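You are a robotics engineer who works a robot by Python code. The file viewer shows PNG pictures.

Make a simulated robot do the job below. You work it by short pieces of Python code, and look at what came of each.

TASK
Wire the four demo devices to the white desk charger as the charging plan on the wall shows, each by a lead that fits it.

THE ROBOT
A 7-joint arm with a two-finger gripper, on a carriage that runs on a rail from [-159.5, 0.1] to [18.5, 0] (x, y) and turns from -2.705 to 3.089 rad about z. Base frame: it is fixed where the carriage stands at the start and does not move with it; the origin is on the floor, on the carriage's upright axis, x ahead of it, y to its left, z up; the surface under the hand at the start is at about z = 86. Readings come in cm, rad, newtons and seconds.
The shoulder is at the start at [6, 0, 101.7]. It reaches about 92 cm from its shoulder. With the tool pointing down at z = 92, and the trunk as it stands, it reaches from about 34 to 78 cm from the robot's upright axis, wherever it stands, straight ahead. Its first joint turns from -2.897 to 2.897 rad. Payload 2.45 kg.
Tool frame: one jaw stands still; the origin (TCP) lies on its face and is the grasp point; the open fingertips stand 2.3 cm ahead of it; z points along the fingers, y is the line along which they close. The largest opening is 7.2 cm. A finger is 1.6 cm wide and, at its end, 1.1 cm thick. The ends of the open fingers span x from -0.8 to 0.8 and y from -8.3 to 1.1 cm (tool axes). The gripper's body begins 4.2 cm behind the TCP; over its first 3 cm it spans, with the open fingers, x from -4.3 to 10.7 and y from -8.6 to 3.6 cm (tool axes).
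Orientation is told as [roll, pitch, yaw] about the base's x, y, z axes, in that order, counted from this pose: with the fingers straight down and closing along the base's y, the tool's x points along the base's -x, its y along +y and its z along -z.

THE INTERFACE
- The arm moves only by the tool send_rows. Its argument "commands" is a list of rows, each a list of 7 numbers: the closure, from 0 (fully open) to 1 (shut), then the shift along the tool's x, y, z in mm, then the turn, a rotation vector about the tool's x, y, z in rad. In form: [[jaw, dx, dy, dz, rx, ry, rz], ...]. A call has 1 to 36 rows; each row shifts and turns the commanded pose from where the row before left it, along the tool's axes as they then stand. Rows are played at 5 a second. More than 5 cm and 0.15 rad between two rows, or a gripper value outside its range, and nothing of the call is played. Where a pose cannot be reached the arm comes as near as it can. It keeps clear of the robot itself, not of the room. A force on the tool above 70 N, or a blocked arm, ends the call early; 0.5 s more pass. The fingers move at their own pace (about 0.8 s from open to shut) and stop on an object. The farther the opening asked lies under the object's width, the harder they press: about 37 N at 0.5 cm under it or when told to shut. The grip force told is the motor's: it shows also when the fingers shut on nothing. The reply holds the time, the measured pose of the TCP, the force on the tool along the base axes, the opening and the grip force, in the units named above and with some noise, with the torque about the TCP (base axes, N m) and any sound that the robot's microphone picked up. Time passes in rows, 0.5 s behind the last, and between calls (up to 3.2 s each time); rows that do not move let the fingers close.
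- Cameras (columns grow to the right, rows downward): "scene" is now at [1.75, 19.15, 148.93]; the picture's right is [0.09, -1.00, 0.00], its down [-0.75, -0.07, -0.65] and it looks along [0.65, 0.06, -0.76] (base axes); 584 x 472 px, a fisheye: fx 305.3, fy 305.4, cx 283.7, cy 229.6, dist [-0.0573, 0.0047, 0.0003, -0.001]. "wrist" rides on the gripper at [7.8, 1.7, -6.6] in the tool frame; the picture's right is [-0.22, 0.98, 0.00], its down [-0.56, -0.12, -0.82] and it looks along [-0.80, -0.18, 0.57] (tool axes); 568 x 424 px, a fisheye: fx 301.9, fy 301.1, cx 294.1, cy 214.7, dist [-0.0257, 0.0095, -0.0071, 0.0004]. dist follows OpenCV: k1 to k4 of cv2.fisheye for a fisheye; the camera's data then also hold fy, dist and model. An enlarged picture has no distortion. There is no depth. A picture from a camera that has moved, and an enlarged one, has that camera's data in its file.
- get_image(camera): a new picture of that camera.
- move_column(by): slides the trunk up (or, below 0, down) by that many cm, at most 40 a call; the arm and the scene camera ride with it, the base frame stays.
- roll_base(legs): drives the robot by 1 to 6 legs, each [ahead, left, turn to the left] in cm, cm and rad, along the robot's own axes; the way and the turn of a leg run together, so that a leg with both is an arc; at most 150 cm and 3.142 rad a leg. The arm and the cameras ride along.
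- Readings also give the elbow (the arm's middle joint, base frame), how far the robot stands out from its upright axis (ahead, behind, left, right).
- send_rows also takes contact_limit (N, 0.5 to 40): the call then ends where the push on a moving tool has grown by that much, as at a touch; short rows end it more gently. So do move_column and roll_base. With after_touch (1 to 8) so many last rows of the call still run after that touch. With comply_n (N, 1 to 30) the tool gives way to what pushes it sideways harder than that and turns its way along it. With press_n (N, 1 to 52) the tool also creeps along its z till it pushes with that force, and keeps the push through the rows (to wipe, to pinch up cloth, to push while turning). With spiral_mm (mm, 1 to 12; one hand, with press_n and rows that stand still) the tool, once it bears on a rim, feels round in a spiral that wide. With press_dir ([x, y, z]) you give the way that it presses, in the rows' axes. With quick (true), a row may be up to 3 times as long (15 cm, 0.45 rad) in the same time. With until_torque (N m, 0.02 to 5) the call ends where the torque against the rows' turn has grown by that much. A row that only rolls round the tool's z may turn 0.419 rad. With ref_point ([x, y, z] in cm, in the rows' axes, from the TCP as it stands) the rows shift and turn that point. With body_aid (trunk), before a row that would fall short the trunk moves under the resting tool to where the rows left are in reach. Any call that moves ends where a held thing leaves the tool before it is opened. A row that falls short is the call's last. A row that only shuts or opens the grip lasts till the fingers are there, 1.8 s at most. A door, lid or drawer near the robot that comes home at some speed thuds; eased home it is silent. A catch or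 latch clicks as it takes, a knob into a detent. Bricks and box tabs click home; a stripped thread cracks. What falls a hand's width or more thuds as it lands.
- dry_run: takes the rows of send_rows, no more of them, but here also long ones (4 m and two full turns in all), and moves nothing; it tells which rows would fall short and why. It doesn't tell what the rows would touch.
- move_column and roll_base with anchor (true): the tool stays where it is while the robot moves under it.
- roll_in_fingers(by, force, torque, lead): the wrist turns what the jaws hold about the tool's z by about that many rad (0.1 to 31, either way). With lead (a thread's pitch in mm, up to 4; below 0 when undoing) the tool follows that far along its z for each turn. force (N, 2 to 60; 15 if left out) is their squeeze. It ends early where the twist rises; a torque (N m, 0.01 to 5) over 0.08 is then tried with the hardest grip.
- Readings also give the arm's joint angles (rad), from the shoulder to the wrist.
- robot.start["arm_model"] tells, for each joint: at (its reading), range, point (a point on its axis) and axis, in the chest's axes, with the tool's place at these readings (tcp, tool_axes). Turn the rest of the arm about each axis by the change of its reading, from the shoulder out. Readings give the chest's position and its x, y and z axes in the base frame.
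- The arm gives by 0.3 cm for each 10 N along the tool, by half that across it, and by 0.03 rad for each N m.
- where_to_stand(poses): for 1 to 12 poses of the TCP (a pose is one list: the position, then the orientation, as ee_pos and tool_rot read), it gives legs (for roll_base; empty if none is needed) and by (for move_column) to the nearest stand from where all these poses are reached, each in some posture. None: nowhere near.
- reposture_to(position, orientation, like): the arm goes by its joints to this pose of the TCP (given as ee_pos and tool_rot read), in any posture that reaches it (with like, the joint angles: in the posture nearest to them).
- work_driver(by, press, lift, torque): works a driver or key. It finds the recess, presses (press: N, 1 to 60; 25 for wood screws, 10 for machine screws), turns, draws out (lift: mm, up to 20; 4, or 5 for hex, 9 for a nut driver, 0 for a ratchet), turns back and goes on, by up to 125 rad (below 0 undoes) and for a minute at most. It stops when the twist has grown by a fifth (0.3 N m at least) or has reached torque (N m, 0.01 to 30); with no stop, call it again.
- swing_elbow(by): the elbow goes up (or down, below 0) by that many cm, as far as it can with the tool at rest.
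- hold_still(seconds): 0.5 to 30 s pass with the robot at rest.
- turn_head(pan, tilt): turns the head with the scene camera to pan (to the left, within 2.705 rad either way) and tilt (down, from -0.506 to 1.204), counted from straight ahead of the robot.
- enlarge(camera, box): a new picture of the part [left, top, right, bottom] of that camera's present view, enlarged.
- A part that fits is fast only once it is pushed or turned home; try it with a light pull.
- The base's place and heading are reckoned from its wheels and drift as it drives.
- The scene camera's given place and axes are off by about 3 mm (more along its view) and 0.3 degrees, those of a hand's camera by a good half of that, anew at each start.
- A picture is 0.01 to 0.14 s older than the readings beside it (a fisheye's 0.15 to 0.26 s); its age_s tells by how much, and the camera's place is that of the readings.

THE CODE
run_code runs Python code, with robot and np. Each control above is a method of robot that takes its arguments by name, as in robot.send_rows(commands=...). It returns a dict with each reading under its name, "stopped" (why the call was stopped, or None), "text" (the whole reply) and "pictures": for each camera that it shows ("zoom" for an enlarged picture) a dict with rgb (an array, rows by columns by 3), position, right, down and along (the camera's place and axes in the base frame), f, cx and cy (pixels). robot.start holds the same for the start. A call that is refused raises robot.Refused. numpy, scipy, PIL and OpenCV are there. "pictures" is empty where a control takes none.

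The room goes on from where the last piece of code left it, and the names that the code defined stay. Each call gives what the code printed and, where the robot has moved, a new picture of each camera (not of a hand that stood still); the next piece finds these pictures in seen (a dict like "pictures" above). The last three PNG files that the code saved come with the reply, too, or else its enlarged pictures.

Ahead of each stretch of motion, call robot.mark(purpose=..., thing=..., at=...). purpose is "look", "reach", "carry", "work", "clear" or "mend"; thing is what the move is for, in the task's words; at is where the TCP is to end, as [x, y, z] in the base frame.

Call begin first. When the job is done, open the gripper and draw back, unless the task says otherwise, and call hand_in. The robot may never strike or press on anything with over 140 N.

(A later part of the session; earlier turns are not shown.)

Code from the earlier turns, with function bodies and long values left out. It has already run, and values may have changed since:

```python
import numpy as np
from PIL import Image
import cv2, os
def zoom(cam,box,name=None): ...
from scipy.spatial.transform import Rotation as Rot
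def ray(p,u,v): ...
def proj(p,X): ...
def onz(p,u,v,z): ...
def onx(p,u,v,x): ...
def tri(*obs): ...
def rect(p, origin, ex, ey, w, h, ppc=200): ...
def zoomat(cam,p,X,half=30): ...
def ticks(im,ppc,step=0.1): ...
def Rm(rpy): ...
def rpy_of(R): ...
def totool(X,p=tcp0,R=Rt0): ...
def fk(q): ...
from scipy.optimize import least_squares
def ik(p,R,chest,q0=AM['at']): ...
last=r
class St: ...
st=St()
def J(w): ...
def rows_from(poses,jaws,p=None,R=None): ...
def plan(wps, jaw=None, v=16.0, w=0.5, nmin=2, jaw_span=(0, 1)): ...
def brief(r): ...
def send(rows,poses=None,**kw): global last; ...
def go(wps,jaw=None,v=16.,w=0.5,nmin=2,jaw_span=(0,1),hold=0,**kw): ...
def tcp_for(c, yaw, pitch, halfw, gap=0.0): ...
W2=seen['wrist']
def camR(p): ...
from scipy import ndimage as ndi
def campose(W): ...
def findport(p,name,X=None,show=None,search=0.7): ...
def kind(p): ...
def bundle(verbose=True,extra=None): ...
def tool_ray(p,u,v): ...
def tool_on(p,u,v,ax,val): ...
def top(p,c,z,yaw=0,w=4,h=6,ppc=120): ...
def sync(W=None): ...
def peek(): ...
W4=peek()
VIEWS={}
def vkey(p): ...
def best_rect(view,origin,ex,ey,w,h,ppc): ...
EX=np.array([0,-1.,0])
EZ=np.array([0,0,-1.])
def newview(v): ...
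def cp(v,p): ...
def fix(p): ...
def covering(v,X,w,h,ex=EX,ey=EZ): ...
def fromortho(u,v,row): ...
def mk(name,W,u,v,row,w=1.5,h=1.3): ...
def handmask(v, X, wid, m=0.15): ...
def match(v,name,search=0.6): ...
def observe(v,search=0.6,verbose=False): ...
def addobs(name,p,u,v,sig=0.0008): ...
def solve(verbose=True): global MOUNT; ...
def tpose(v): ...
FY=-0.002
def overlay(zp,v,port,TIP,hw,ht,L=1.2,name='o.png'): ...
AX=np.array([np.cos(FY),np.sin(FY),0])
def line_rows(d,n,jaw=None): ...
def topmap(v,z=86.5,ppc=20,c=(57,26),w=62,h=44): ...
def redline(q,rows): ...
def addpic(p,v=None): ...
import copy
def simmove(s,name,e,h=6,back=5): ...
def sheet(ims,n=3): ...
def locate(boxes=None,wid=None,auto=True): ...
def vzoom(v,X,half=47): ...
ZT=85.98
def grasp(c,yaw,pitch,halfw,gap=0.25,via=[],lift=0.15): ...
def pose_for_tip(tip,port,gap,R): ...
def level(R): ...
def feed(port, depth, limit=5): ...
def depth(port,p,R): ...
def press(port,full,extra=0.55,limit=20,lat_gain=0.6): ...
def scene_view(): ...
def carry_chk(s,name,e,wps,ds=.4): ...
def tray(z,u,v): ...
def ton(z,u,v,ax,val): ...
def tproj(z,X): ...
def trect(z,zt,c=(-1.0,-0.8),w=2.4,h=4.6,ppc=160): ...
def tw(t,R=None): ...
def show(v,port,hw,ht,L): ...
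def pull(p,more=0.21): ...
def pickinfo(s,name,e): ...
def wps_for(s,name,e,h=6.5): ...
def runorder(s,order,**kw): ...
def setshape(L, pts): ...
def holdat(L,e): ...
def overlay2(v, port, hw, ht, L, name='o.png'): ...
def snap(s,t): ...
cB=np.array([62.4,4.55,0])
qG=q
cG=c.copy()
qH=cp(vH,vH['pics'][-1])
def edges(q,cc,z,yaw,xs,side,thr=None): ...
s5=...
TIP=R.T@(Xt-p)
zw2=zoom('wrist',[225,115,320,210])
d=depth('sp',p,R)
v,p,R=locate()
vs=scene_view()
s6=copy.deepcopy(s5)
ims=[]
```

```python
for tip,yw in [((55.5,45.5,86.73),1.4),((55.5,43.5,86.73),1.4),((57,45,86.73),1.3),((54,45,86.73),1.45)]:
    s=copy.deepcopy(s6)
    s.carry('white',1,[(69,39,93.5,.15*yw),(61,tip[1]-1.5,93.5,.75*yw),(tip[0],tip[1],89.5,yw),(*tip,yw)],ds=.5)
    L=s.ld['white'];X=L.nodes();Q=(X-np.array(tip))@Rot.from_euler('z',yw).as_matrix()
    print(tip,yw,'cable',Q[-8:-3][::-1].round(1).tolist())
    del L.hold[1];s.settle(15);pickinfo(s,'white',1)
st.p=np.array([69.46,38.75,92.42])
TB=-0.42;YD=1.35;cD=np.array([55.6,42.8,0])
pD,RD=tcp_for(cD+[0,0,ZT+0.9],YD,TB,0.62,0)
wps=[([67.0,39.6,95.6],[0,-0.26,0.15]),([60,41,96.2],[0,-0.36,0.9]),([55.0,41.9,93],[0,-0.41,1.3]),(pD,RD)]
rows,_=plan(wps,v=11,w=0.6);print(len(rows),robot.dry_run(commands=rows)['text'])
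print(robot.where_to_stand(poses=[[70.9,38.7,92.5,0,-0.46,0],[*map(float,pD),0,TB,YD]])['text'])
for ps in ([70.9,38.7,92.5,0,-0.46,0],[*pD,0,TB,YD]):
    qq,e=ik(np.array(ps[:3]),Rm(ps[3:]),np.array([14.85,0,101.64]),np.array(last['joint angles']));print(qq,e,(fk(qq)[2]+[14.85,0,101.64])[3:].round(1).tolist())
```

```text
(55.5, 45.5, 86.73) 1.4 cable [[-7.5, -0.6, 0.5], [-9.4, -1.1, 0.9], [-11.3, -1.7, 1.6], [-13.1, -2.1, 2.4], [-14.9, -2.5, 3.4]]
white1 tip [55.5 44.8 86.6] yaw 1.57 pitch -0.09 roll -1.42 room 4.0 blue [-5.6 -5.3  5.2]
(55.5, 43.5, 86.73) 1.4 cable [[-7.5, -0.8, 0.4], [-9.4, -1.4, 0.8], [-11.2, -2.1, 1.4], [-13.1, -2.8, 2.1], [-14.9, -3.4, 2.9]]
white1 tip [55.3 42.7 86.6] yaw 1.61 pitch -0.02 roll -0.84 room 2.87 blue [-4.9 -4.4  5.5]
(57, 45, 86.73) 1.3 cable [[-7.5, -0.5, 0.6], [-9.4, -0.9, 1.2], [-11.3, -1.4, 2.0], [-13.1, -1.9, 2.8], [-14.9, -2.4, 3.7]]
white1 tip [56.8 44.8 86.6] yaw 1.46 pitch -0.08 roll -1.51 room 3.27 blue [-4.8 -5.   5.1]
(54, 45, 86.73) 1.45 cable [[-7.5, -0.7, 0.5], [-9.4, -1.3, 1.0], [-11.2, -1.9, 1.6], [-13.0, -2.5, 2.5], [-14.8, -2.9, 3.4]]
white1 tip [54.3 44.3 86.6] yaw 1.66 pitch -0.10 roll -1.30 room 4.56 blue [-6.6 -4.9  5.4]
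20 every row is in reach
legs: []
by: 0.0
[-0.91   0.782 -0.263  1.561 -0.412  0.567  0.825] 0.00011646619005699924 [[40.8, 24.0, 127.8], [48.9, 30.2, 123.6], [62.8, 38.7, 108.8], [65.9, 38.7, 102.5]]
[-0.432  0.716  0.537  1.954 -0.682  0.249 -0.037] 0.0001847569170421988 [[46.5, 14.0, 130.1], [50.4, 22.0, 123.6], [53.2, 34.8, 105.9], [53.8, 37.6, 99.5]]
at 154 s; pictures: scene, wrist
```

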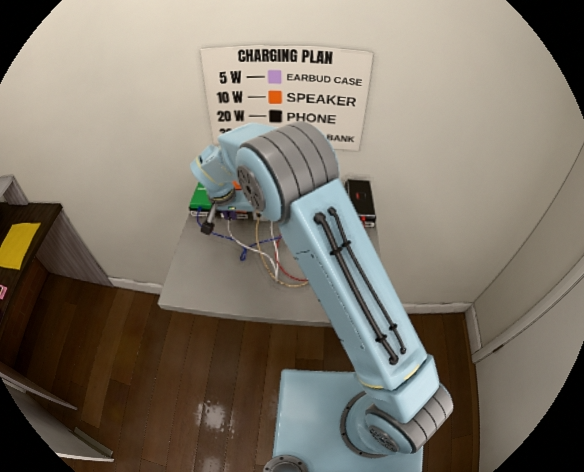

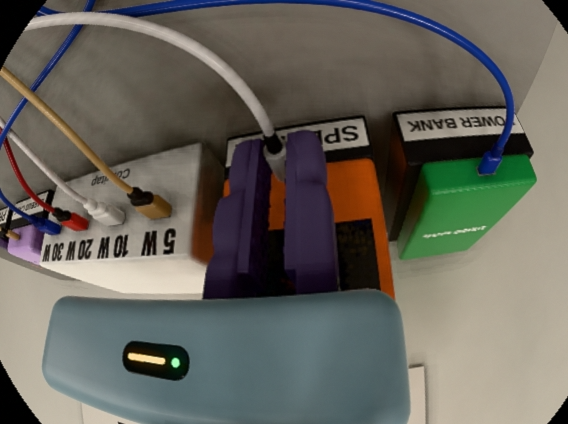

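```python
YD=1.3;cD=np.array([56.0,43.0,0])
pD,RD=tcp_for(cD+[0,0,ZT+1.0],YD,TB,0.62,0)
robot.mark(purpose='mend',thing="set the white lead's barrel plug on the shelf to grip it with more lean",at=[float(pD[0]),float(pD[1]),88.6])
wps=[([67.0,39.6,95.6],[0,-0.26,0.15]),([60.3,41,96.2],[0,-0.36,0.85]),([55.4,42.1,93],[0,-0.41,1.25]),(pD,RD)]
r=go(wps,v=11,w=0.6)
dn=st.R.T@np.array([0,0,-1.])
r=send([[1,*map(float,dn*2),0,0,0]]*2+[[1,*map(float,dn*0.8),0,0,0]]*12+[[1,*map(float,-dn*0.15),0,0,0]],contact_limit=2.5,after_touch=1)
v,p,R=locate()
c=p+R@[0,-0.62,2.1];print('finger end middle',c,'lowest corner',c[2]-0.8*abs(np.sin(rpy_of(R)[1])))
zw3=zoom('wrist',[225,115,320,210]);Image.fromarray(np.hstack([zw2['rgb'],zw3['rgb']])).save('t.png')
```

```text
t 158.0 pos [54.99, 42.47, 89.34] rot [0.003, -0.42, 1.307] F [-0.1, 0.0, -0.3] T [-0.01, 0.01, -0.04] w 0.84 gf 37.0 stopped: None
   > joints allow a turn about the tool's z of: [4.887, -3.316]
   cmd [55.152 42.262 89.406] [ 0.   -0.42  1.3 ]
t 161.1 pos [55.11, 42.43, 88.47] rot [0.002, -0.421, 1.306] F [-0.2, 0.5, 0.2] T [-0.04, -0.02, 0.02] w 0.84 gf 36.8 stopped: None
   > joints allow a turn about the tool's z of: [4.887, -3.316]
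   > a touch in row 12; it went on from row 15
   cmd [55.152 42.262 88.061] [ 0.   -0.42  1.3 ]
   marks 3 med/max mrad 0.06 0.08 sd [0.043 0.036 0.041] e [-0.151 -0.101  0.016]
   located [54.854 42.307 88.487] [ 0.001 -0.42   1.306] minus cmd [-0.297  0.045  0.426] [ 0.001 -0.     0.006]
finger end middle [55.674 42.973 86.569] lowest corner 86.24265114809748
at 161 s; pictures: scene, wrist, t.png
```

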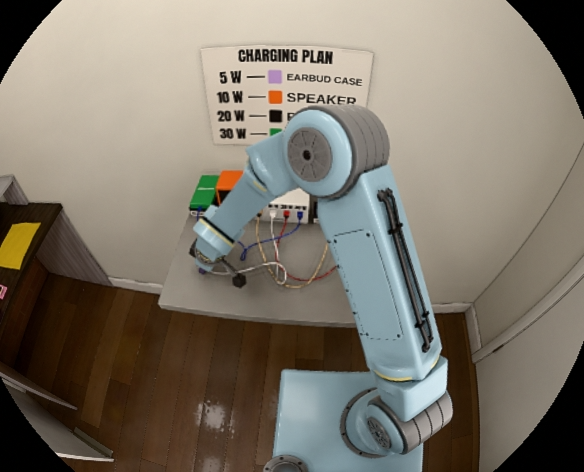

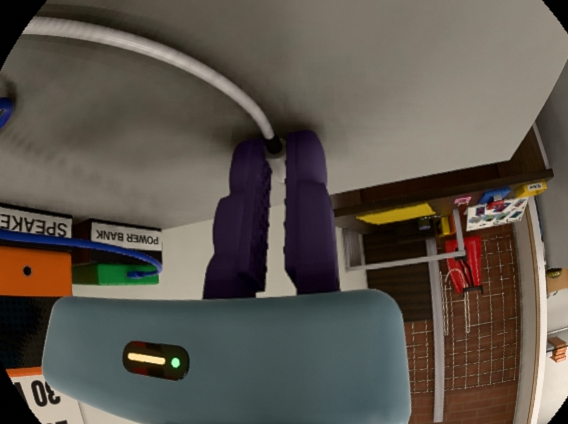

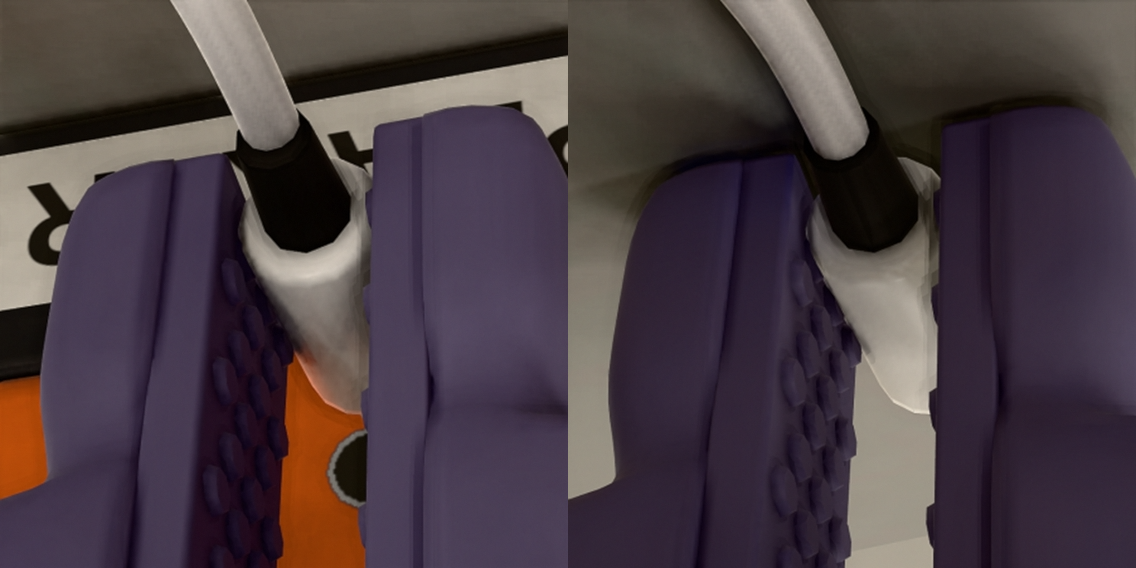

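```python
st.p,st.R=p.copy(),R.copy()
r=send([[J(1.35),0,0.6,0,0,0,0],[J(1.35),0,0,0,0,0,0]])
v,p,R=locate()
c=p+R@[0,-0.62,2.1];print('finger end middle',c,'lowest corner',c[2]-0.8*abs(np.sin(rpy_of(R)[1])))
zw4=zoom('wrist',[225,105,320,200]);v['pics'].append(zw4);q=cp(v,zw4)
Image.fromarray(np.hstack([top(q,c+0.5*(R@[-1,0,0])*[1,1,0],86.7,rpy_of(R)[2],3,6,120),cv2.resize(zw4['rgb'],(720,720))])).save('t.png')
```

```text
t 161.9 pos [55.11, 42.43, 88.47] rot [0.002, -0.421, 1.306] F [0.0, -0.8, -0.8] T [-0.04, -0.04, 0.02] w 1.35 gf 0.0 stopped: None
   > joints allow a turn about the tool's z of: [4.887, -3.316]
   cmd [54.796 42.323 88.487] [ 0.001 -0.42   1.306]
   marks 3 med/max mrad 0.06 0.08 sd [0.043 0.036 0.041] e [-0.149 -0.101  0.016]
   located [54.856 42.307 88.487] [ 0.001 -0.42   1.306] minus cmd [ 0.06  -0.016 -0.   ] [ 0.  0. -0.]
finger end middle [55.676 42.973 86.569] lowest corner 86.24222404398243
at 162 s; pictures: scene, wrist, t.png
```

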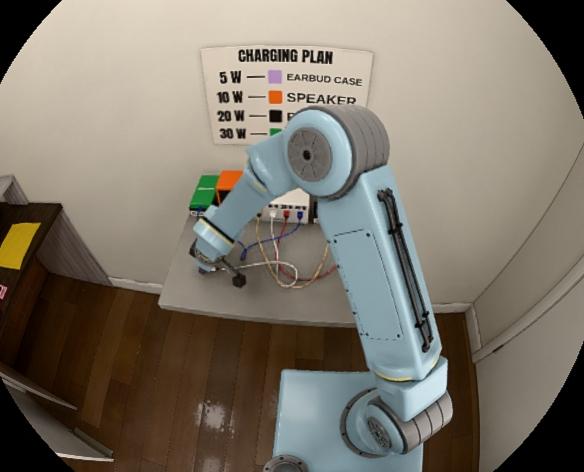

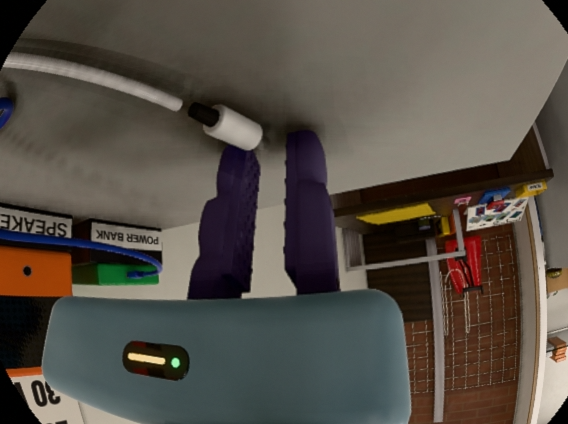

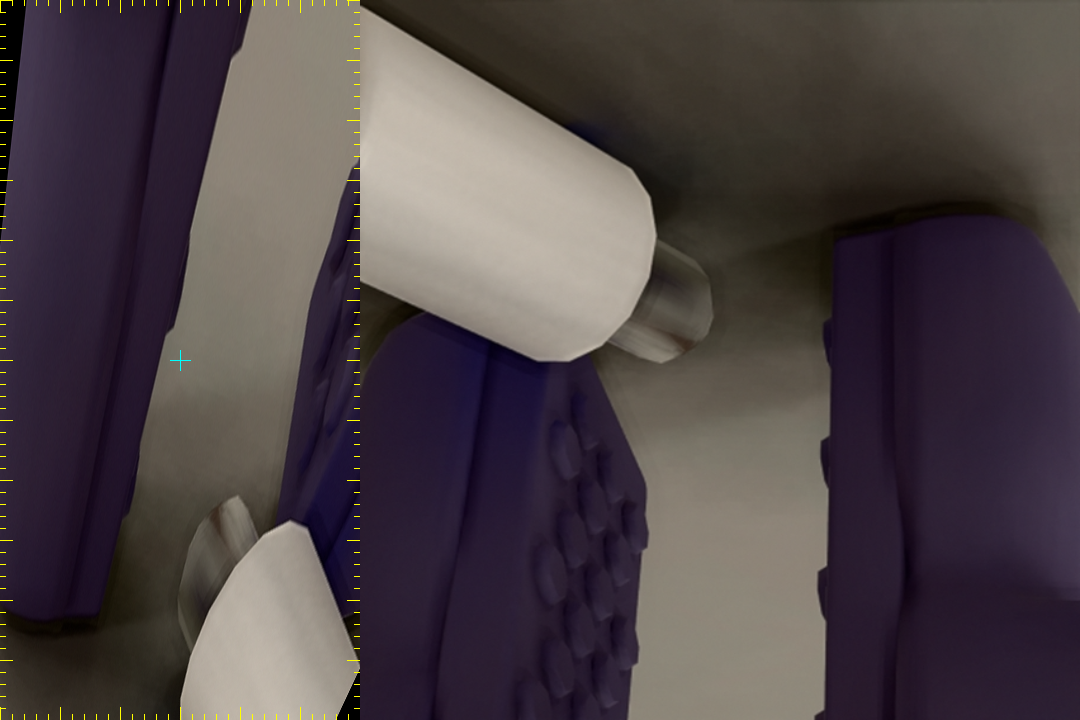

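```python
r=robot.hold_still(seconds=1.5);last=r;brief(r)
v,p,R=locate()
vs=scene_view();Image.fromarray(topmap(vs)).save('top.png')
```

```text
t 163.4 pos [55.11, 42.43, 88.47] rot [0.002, -0.421, 1.306] F [-0.6, 0.2, 1.0] T [-0.03, -0.04, -0.01] w 1.35 gf 0.1 stopped: None
   > mean force: [0.17, -0.14, 0.24]
   marks 3 med/max mrad 0.05 0.07 sd [0.043 0.036 0.041] e [-0.149 -0.098  0.019]
   located [54.856 42.311 88.491] [ 0.001 -0.42   1.306] minus cmd [ 0.06  -0.012  0.004] [ 0. -0. -0.]
at 163 s; pictures: scene, wrist, top.png
```

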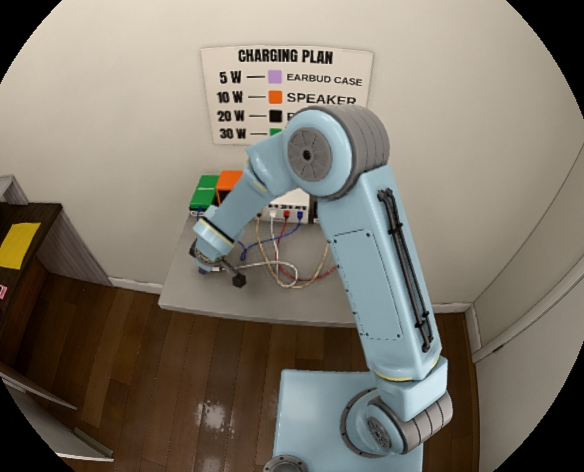

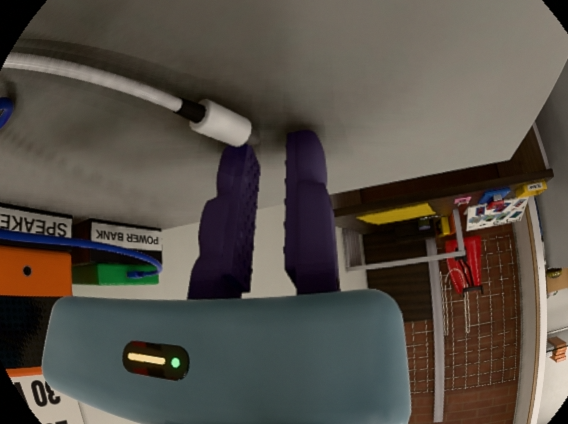

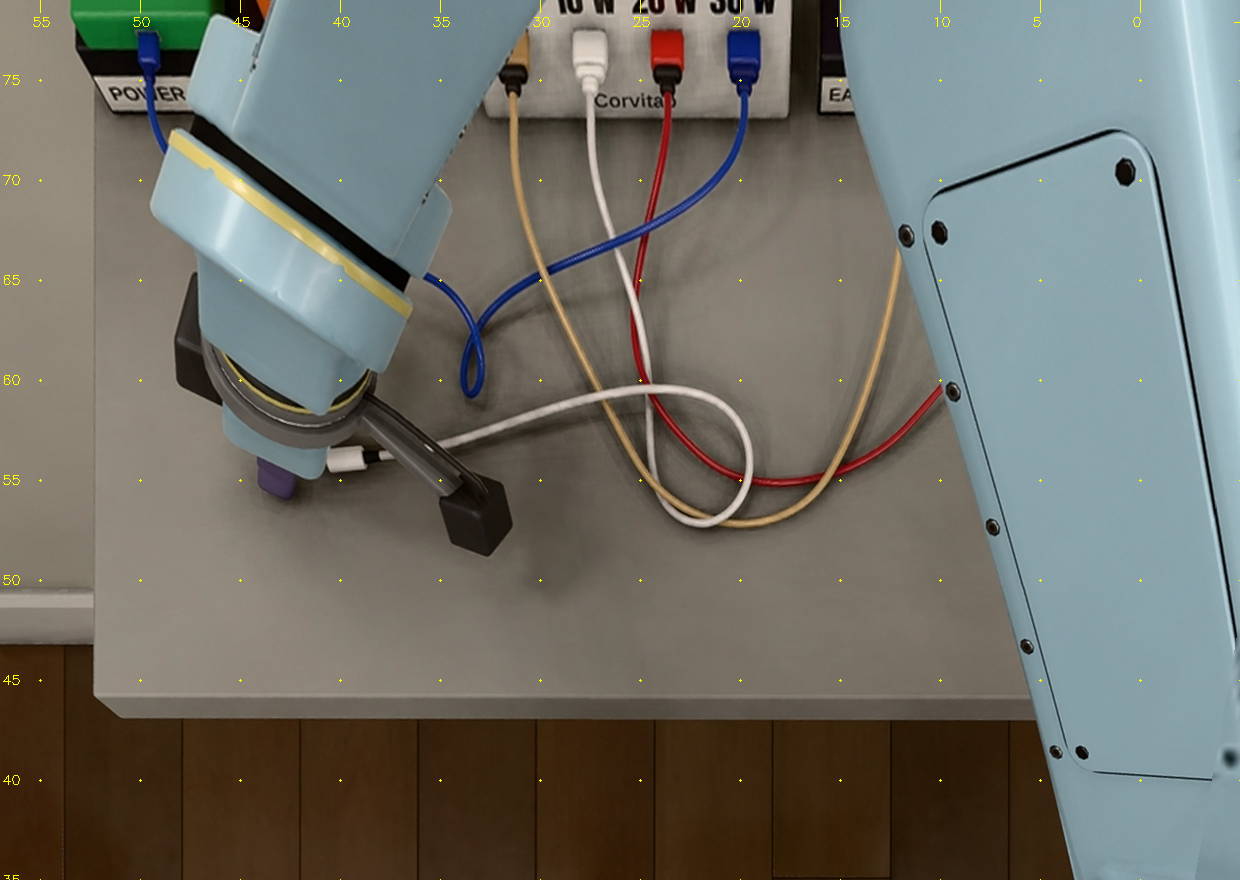

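```python
vR=v;qR=vzoom(v,[56.05,39.6,86.7],55);qs=vzoom(vs,[56.05,39.3,86.7],22)
Image.fromarray(np.hstack([top(qR,[56.0,39.6],86.7,1.67,4,6,120),top(qs,[56.0,39.6],86.7,1.67,4,6,120),cv2.resize(qR['rgb'],(720,720))])).save('t.png')
print(v['o'])
```

```text
[50.653 33.281 91.334]
at 163 s; pictures: t.png
```

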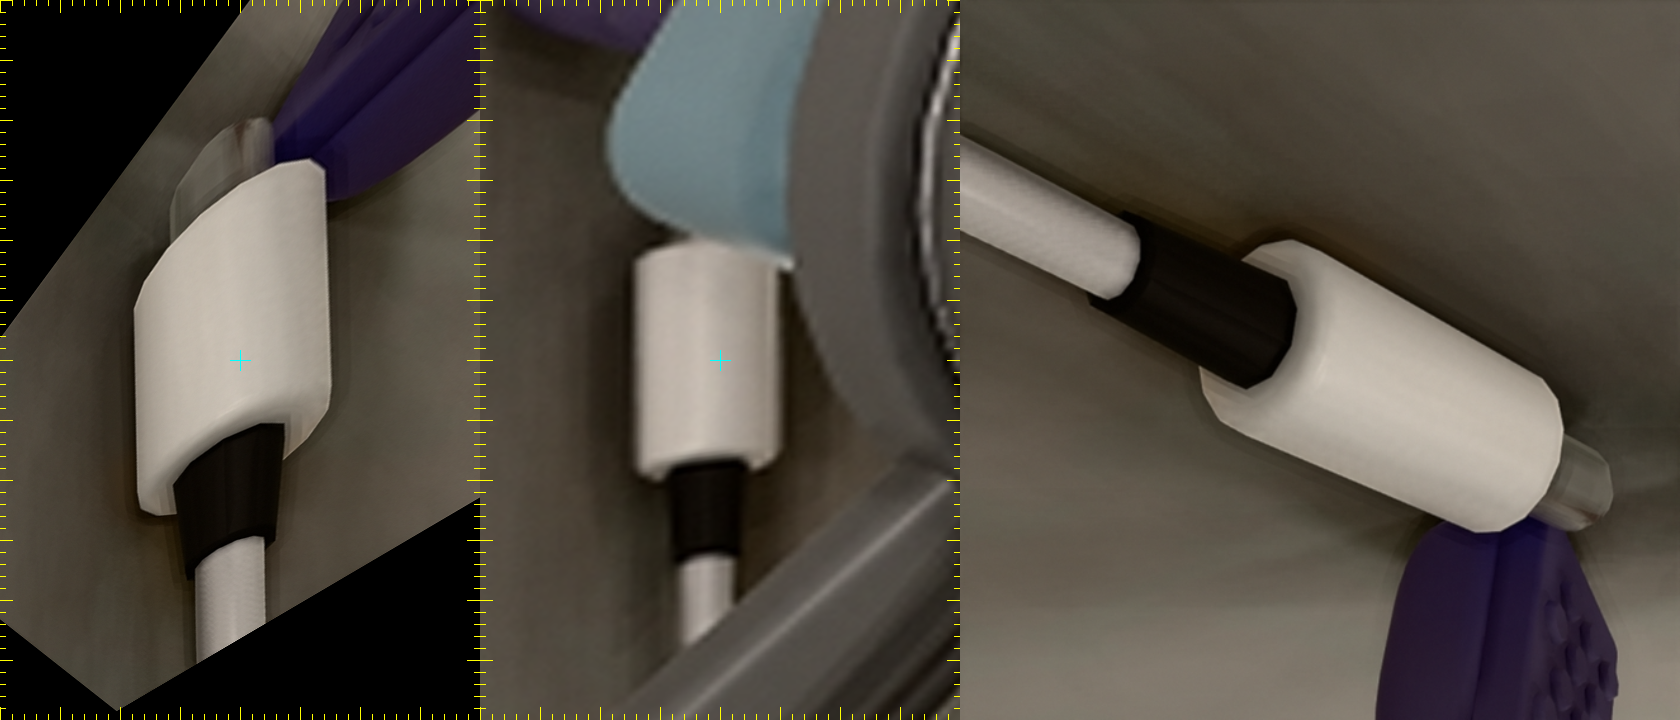

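```python
st.p,st.R=p.copy(),R.copy()
TB=-0.44;YD=1.66;cD=np.array([55.95,39.47,0])
ph,Rh=tcp_for(cD+[0,0,ZT+2.1],YD,TB,0.5,0.45);print(ph)
robot.mark(purpose='mend',thing="grip the white lead's barrel plug anew, with more lean",at=[float(ph[0]),float(ph[1]),88.5])
wps=[(p+[0.05,0.15,1.7],[0,-0.425,1.34]),(ph,Rh)]
print(robot.dry_run(commands=plan(wps,v=6)[0])['text'])
r=go(wps,jaw=J(2.2),jaw_span=(0.4,1),v=6,hold=1)
v,p,R=locate();vH2=v
qH2=vzoom(v,[55.95,39.9,86.7])
Image.fromarray(np.hstack([top(qH2,cD,86.7,YD,4,6,120),cv2.resize(qH2['rgb'],(720,720))])).save('t.png')
```

```text
[55.091 38.41  90.502]
every row is in reach
t 165.3 pos [55.27, 38.47, 90.59] rot [-0.01, -0.445, 1.675] F [-0.8, -0.4, -0.3] T [0.0, -0.01, 0.01] w 2.21 gf 0.0 stopped: None
   > joints allow a turn about the tool's z of: [5.236, -2.793]
   cmd [55.091 38.41  90.502] [-0.   -0.44  1.66]
   marks 6 med/max mrad 0.28 0.49 sd [0.062 0.04  0.04 ] e [-0.119 -0.103 -0.006]
   located [55.148 38.359 90.612] [-0.008 -0.444  1.674] minus cmd [ 0.057 -0.05   0.111] [-0.008 -0.004  0.014]
at 165 s; pictures: scene, wrist, t.png
```

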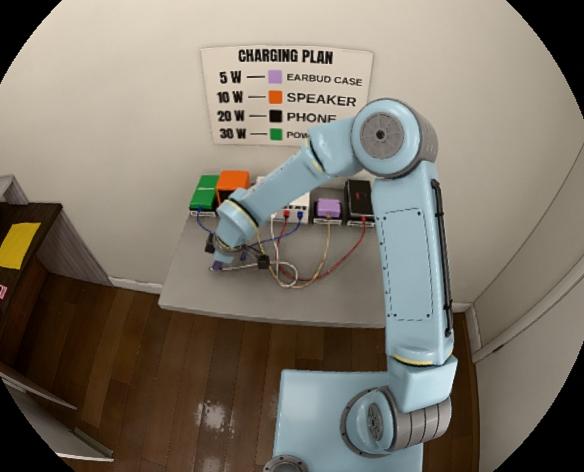

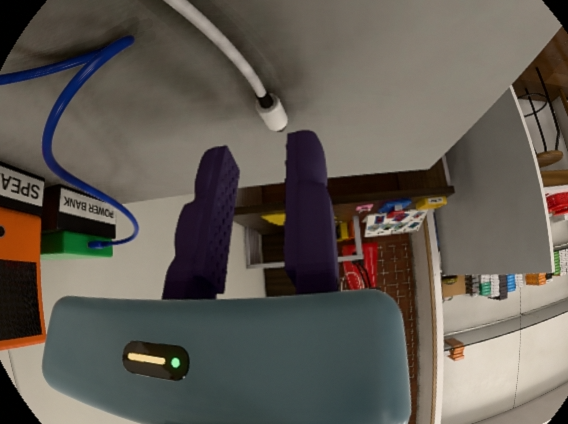

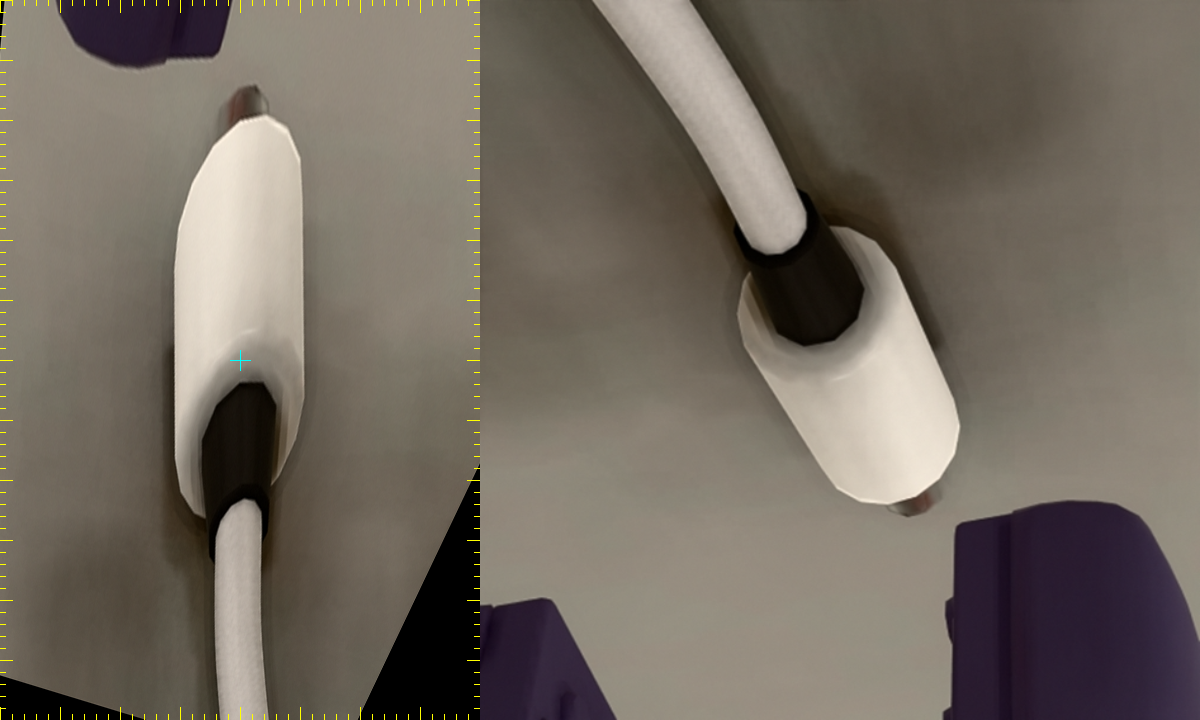

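```python
st.p,st.R=p.copy(),R.copy()
YD=1.665;cg=cD+0.06*np.array([np.cos(YD),np.sin(YD),0])
r=grasp(cg,YD,TB,0.5,gap=0.27)
v,p,R=locate();vG2=v
c=p+R@[0,-0.62,2.1];print('finger end middle',c,'lowest corner',c[2]-0.8*abs(np.sin(rpy_of(R)[1])))
zw5=zoom('wrist',[225,105,320,200]);v['pics'].append(zw5);q=cp(v,zw5)
Image.fromarray(np.hstack([top(q,c+0.5*(R@[-1,0,0])*[1,1,0],86.7,rpy_of(R)[2],3,6,120),cv2.resize(zw5['rgb'],(720,720))])).save('t.png')
```

```text
t 168.4 pos [55.29, 38.64, 88.49] rot [0.0, -0.445, 1.667] F [0.5, 0.1, 0.5] T [0.0, -0.04, 0.0] w 0.82 gf 37.1 stopped: None
   > joints allow a turn about the tool's z of: [5.061, -2.618]
   > a touch in row 8; it went on from row 13
   cmd [55.369 38.491 88.077] [-0.    -0.44   1.665]
   marks 3 med/max mrad 0.91 1.01 sd [0.077 0.054 0.041] e [-0.133 -0.114  0.062]
   located [55.22  38.563 88.476] [ 0.    -0.444  1.666] minus cmd [-0.15   0.072  0.399] [ 0.    -0.004  0.001]
finger end middle [55.75  39.52  86.579] lowest corner 86.23553248515286
at 168 s; pictures: scene, wrist, t.png
```

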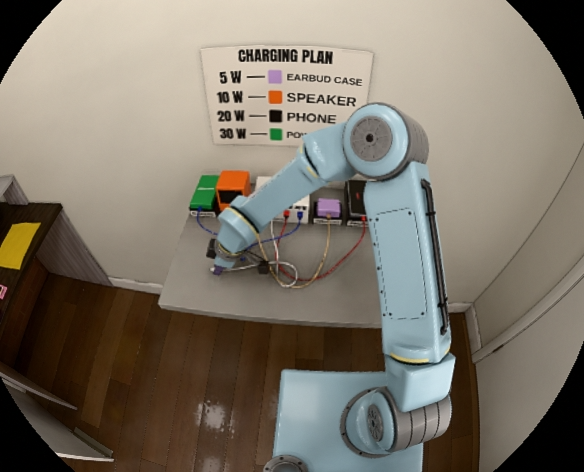

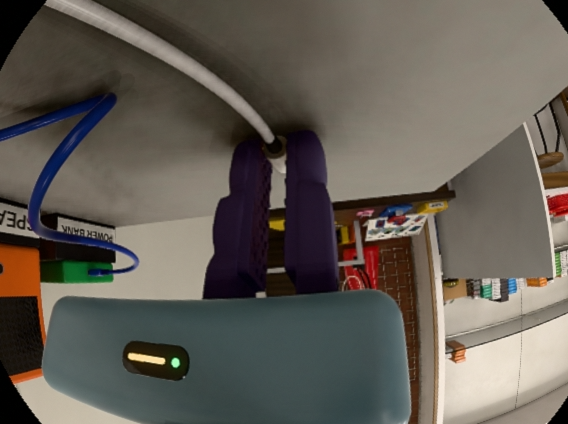

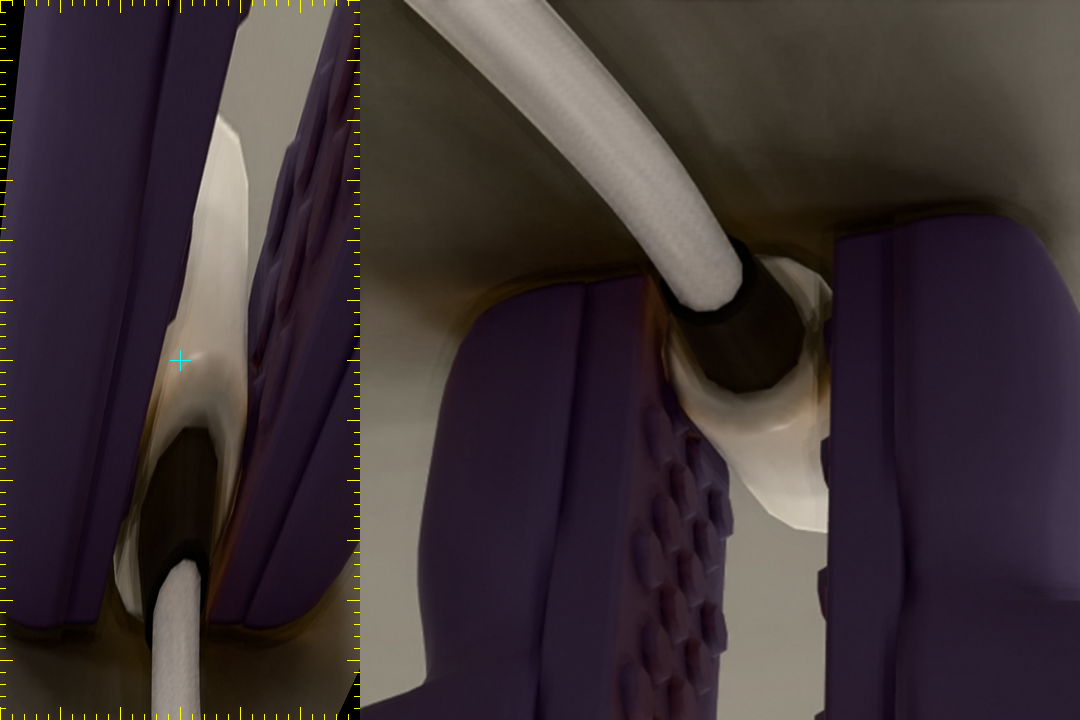

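```python
ANG=np.linspace(0,2*np.pi,48,endpoint=False)
def frame(yaw,pitch):
    a=np.array([np.cos(yaw)*np.cos(pitch),np.sin(yaw)*np.cos(pitch),np.sin(pitch)]);l=np.array([-np.sin(yaw),np.cos(yaw),0]);return a,l,np.cross(a,l)
def hulls(q,pose,sh):
    Lb,ch,r2,r1,Lr,Ls,cs,rs=sh;a,l,u=frame(*pose[3:5]);o=pose[:3];RB=0.493
    circ=lambda x,r:o+x*a+r*(np.cos(ANG)[:,None]*l+np.sin(ANG)[:,None]*u)
    parts=[[(0,RB-ch),(-ch*.3,RB-ch*.3),(-ch,RB),(-Lb+ch,RB),(-Lb+ch*.3,RB-ch*.3),(-Lb,RB-ch)],[(-Lb,r2),(-Lb-Lr,r1)],[(0,rs),(Ls-cs,rs),(Ls,rs-cs)]]
    return [cv2.convexHull(proj(q,np.vstack([circ(*c_) for c_ in P])).astype(np.float32))[:,0].astype(float) for P in parts]
def sdist(H,P):
    A=H;B=np.roll(H,-1,0);d=B-A;L=np.linalg.norm(d,axis=1);k=L>1e-4;A,d,L=A[k],d[k],L[k];n=np.c_[d[:,1],-d[:,0]]/L[:,None]
    if ((A-H.mean(0))*n).sum()<0: n=-n
    s=((P[:,None]-A[None])*n[None]).sum(2);return s.max(1),n[s.argmax(1)]
def edgepts(q,pose,sh,rng):
    Hs=hulls(q,pose,sh);rgb=q['rgb'].astype(np.float32);g=cv2.GaussianBlur(rgb.mean(2),(0,0),0.9);purple=((rgb[...,2]-rgb[...,1])>3).astype(np.float32);purple=cv2.GaussianBlur(purple,(0,0),2);out=[]
    a,_,_=frame(*pose[3:5]);cab=proj(q,[pose[:3]-a*(sh[0]+sh[4]),pose[:3]-a*(sh[0]+sh[4]+1)])
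    for i,H in enumerate(Hs):
        C=np.vstack([H,H[:1]]);d=np.r_[0,np.cumsum(np.linalg.norm(np.diff(C,axis=0),axis=1))];t=np.arange(0,d[-1],4.);P=np.c_[np.interp(t,d,C[:,0]),np.interp(t,d,C[:,1])];_,n=sdist(H,P)
        ok=np.ones(len(P),bool)
        if i==0: ok&=sdist(Hs[1],P)[0]>7
        if i==2: ok&=sdist(Hs[0],P)[0]>5
        if i<2:
            e=cab[1]-cab[0];tt=np.clip((P-cab[0])@e/(e@e),0,2);ok&=np.linalg.norm(P-cab[0]-tt[:,None]*e,axis=1)>0.27*q['f']/np.linalg.norm(pose[:3]-a*3-q['position'])
        s=np.arange(-rng,rng+.01,.5);pts=[]
        for p_,n_ in zip(P[ok],n[ok]):
            X=p_+s[:,None]*n_
            if X.min()<2 or X.max()>565: continue
            val=ndi.map_coordinates(g,X[:,::-1].T,order=1);gr=np.gradient(val)*2*(-1 if i==0 else 1)
            if i==2: gr=np.abs(gr)
            k=gr.argmax()
            if 0<k<len(s)-1 and gr[k]>(3 if i!=1 else 5) and ndi.map_coordinates(purple,np.array([X[k]+j*n_ for j in(-4,0,5)])[:,::-1].T,order=1).max()<0.15: pts.append(X[k])
        out.append(np.array(pts).reshape(-1,2))
    return out
def fw_(y): return np.array([np.cos(y),np.sin(y),0])
SHP=np.array([1.95,0.1,0.3,0.23,0.9,0.73,0.06,0.27])
FIT=[[qH,np.r_[(cB+1.1*fw_(-.678)-0.033*np.array([.627,.779,0]))[:2],86.7,-.678,0]],[qG,np.r_[(cG+1.28*fw_(-.675))[:2],86.72,-.675,0]],
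     [qR,np.r_[(np.array([55.94,39.6,0])+1.13*fw_(1.685))[:2],86.7,1.685,0]],[qH2,np.r_[(cD+1.3*fw_(1.665))[:2],86.7,1.665,0]],[q,np.r_[(c+1.25*fw_(1.666))[:2],86.7,1.666,0]]]
def fitall(FIT,SHP,free_shape=True,zs=0.3):
    for rng in (10,7,4,3):
        E=[edgepts(q_,po,SHP,rng) for q_,po in FIT]
        def f(x):
            sh=x[:8] if free_shape else SHP;res=[(x[:8]-SHP)/0.1]
            for (q_,po0),Ep,po in zip(FIT,E,x[8:].reshape(-1,5)):
                for H,P in zip(hulls(q_,po,sh),Ep):
                    if len(P): d=sdist(H,P)[0]/1.5;res.append(d/(1+(d/1.5)**2)**0.3)
                res.append([(po[2]-86.7)/zs if zs else 0])
            return np.concatenate(res)
        s=least_squares(f,np.r_[SHP,np.concatenate([po for _,po in FIT])],diff_step=None,x_scale=0.01,jac=lambda x:np.stack([(f(x+e)-f(x-e))/2e-3 for e in np.eye(len(x))*1e-3],1),max_nfev=12)
        if free_shape: SHP=s.x[:8]
        for F,po in zip(FIT,s.x[8:].reshape(-1,5)): F[1]=po
    sd=np.sqrt(np.diag(np.linalg.inv(s.jac.T@s.jac)));print('shape',SHP,sd[:8]);ims=[]
    for (q_,po),e,Ep in zip(FIT,sd[8:].reshape(-1,5),E):
        print(po,e,[len(x) for x in Ep]);im=q_['rgb'].copy()
        for H in hulls(q_,po,SHP): cv2.polylines(im,[(H*16).astype(np.int32)],True,(0,255,255),1,cv2.LINE_AA,4)
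        for P in Ep:
            for p_ in P: cv2.circle(im,(int(round(p_[0])),int(round(p_[1]))),1,(255,0,0),-1)
        ims.append(im)
    Image.fromarray(sheet(ims,3)).save('fit.png');return SHP
SHP=fitall(FIT,SHP)
```

```text
shape [1.796 0.078 0.289 0.221 0.899 0.728 0.062 0.267] [0.018 0.007 0.001 0.008 0.1   0.071 0.071 0.003]
[63.095  3.954 86.803 -0.678  0.032] [0.018 0.017 0.023 0.001 0.01 ] [134, 56, 22]
[63.134  4.026 86.826 -0.675  0.017] [0.025 0.035 0.026 0.004 0.008] [32, 59, 0]
[55.732 40.471 86.72   1.675 -0.015] [0.012 0.018 0.011 0.008 0.006] [149, 77, 21]
[55.811 40.44  86.764  1.659 -0.018] [0.004 0.026 0.014 0.003 0.005] [129, 52, 13]
[55.619 40.485 86.73   1.667  0.011] [0.01  0.044 0.017 0.005 0.005] [39, 48, 0]
at 168 s; pictures: fit.png
```

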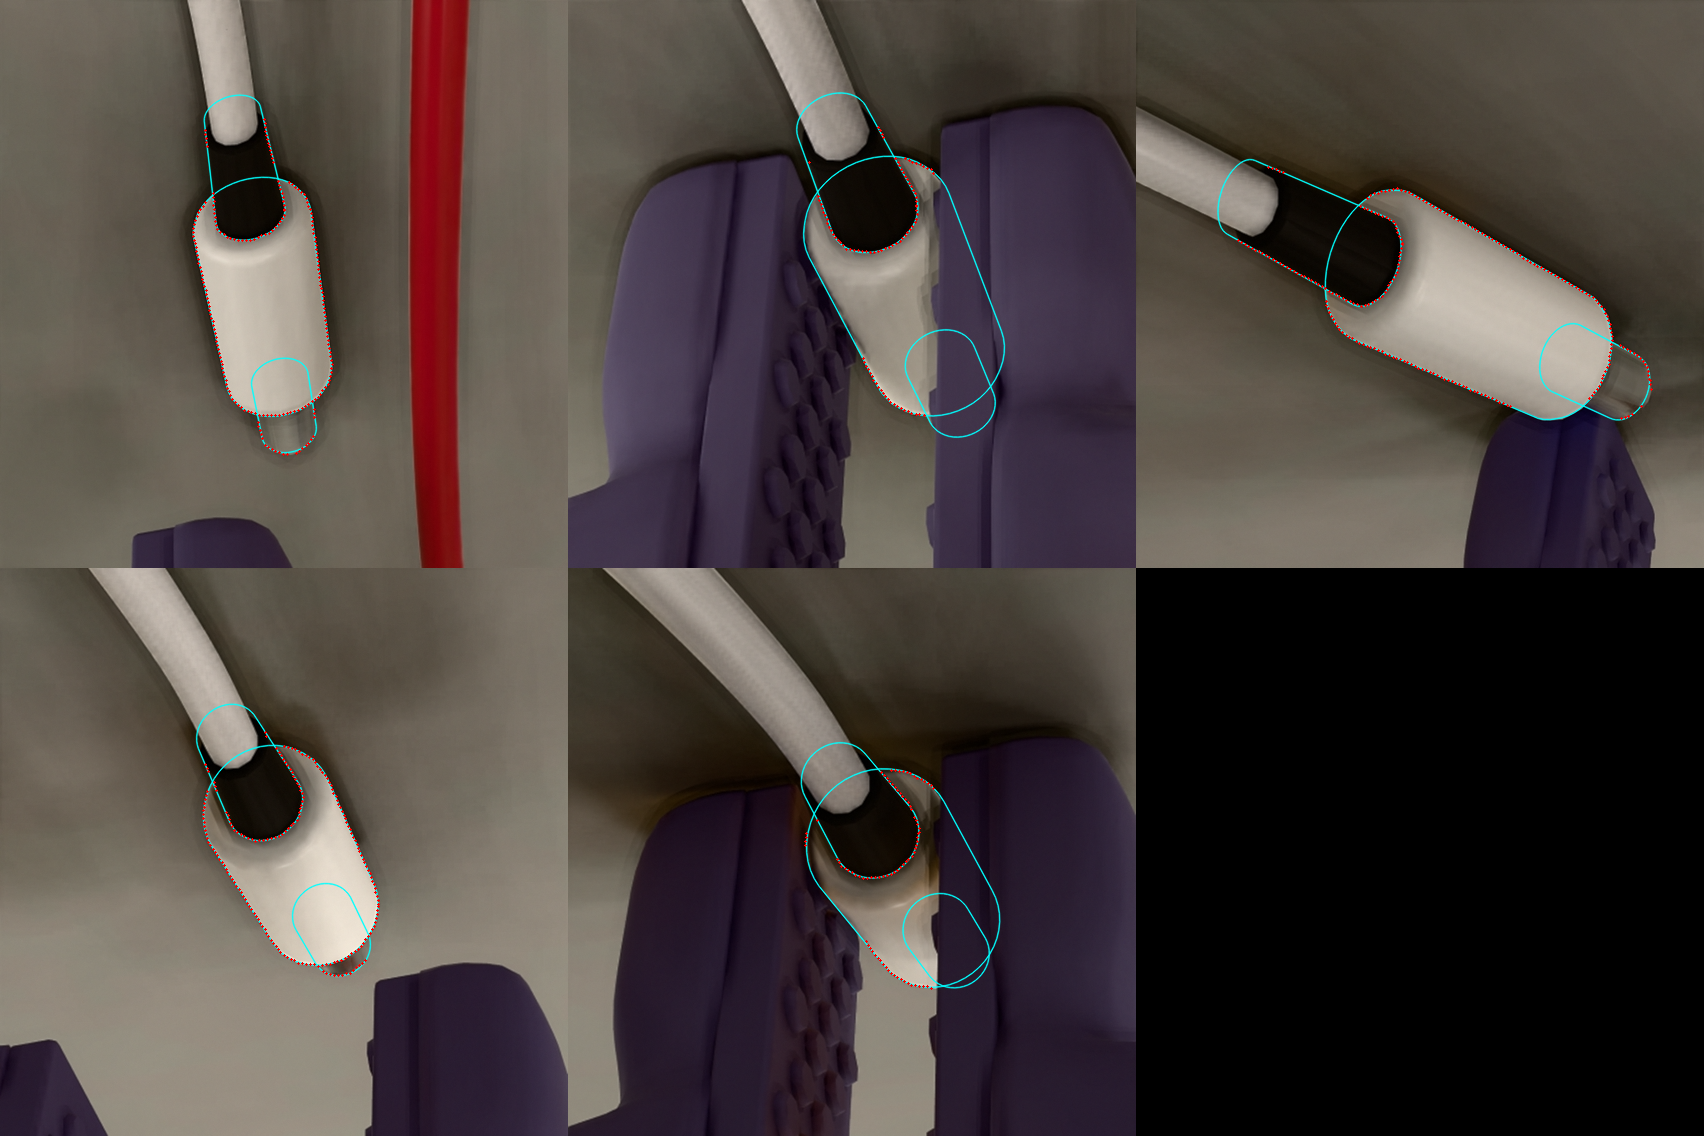

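```python
po=FIT[4][1];a_,_,_=frame(*po[3:5]);cam=vG2['o'];Xc=po[:3]-0.9*a_;k=(cam[2]-86.705)/(cam[2]-Xc[2]);print('scale',k)
Xf=cam+(po[:3]-cam)*k;Xt=Xf+a_*0.73*k
st.p,st.R=p.copy(),R.copy()
TIP=R.T@(Xt-p);AXT=R.T@a_;print('tip',TIP,'axis',AXT,'b',(Xf-c)@a_)
e=rpy_of(R);pit=e[1]+po[4]*0.5;RI=Rm([e[0],pit,FY]);print(RI@AXT)
pt=pose_for_tip(TIP,'sp',0.8,RI);print(pt,last['joint angles'])
robot.mark(purpose='carry',thing="white lead's barrel plug to the speaker",at=[float(x) for x in pt+[1.55,0,0]])
wps=[tw([56.0,41.2,90.5],[0,pit,1.58]),tw([58.5,41,95.3],[0,pit,1.15]),tw([65.5,39.3,96],[0,pit,0.4]),tw([70.6,38.15,92.6],[0,pit,0.04]),(pt,RI)]
rows,_=plan(wps,v=11,w=0.6);print(len(rows),robot.dry_run(commands=rows)['text'])
```

```text
scale 1.003574038815868
tip [-1.64  -0.589  2.721] axis [-0.908  0.001  0.42 ] b 1.0169476115982
[ 1.    -0.001  0.005]
[69.647 38.67  92.477] [-0.199, 0.796, 0.731, 1.979, -0.593, 0.321, -0.579]
23 every row is in reach
at 168 s; pictures: scene, wrist
```

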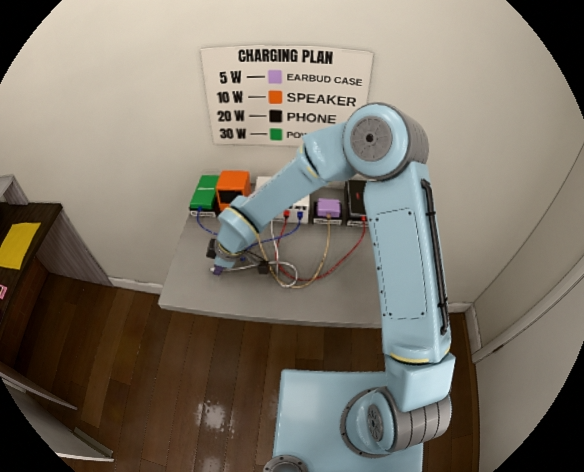

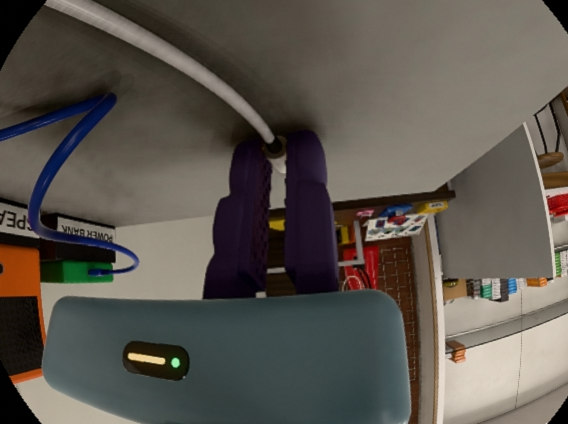

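```python
r=go(wps,v=11,w=0.6,hold=1)
v,p,R=locate();overlay2(v,'sp',0.275,0,0.73)
zw6=zoom('wrist',[225,105,320,200]);v['pics'].append(zw6)
def refit(v,z):
    p,R=tpose(v);a=R@AXT;Xf=p+R@TIP-a*0.73;F=[[cp(v,z),np.r_[Xf,np.arctan2(a[1],a[0]),np.arcsin(a[2])]]];fitall(F,SHP,free_shape=False,zs=0)
    po=F[0][1];a2,_,_=frame(*po[3:5]);Xf2=v['o']+(po[:3]-v['o'])*k;t=R.T@(Xf2+a2*0.73-p);print('   refit tip',t,'vs',TIP,'axis',a2);return t
t=refit(v,zw6)
```

```text
t 173.3 pos [70.37, 37.62, 92.65] rot [-0.026, -0.41, -0.093] F [-8.5, 0.1, 3.0] T [0.0, 0.06, -0.08] w 0.82 gf 37.1 stopped: None
   > joints allow a turn about the tool's z of: [3.316, -4.014]
   cmd [69.647 38.67  92.477] [ 0.    -0.438 -0.002]
   marks 17 med/max mrad 0.31 2.57 sd [0.009 0.007 0.014] e [ 0.109 -0.186  0.21 ]
   located [70.411 37.497 92.814] [-0.024 -0.412 -0.092] minus cmd [ 0.764 -1.173  0.337] [-0.024  0.026 -0.09 ]
   depth [-0.158 -1.467  0.283]
shape [1.796 0.078 0.289 0.221 0.899 0.728 0.062 0.267] [0.1 0.1 0.1 0.1 0.1 0.1 0.1 0.1]
[72.122 36.715 91.032 -0.094 -0.018] [0.032 0.014 0.014 0.004 0.004] [36, 58, 0]
   refit tip [-1.607 -0.567  2.695] vs [-1.64  -0.589  2.721] axis [ 0.995 -0.094 -0.018]
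at 173 s; pictures: scene, wrist, o.png, fit.png
```

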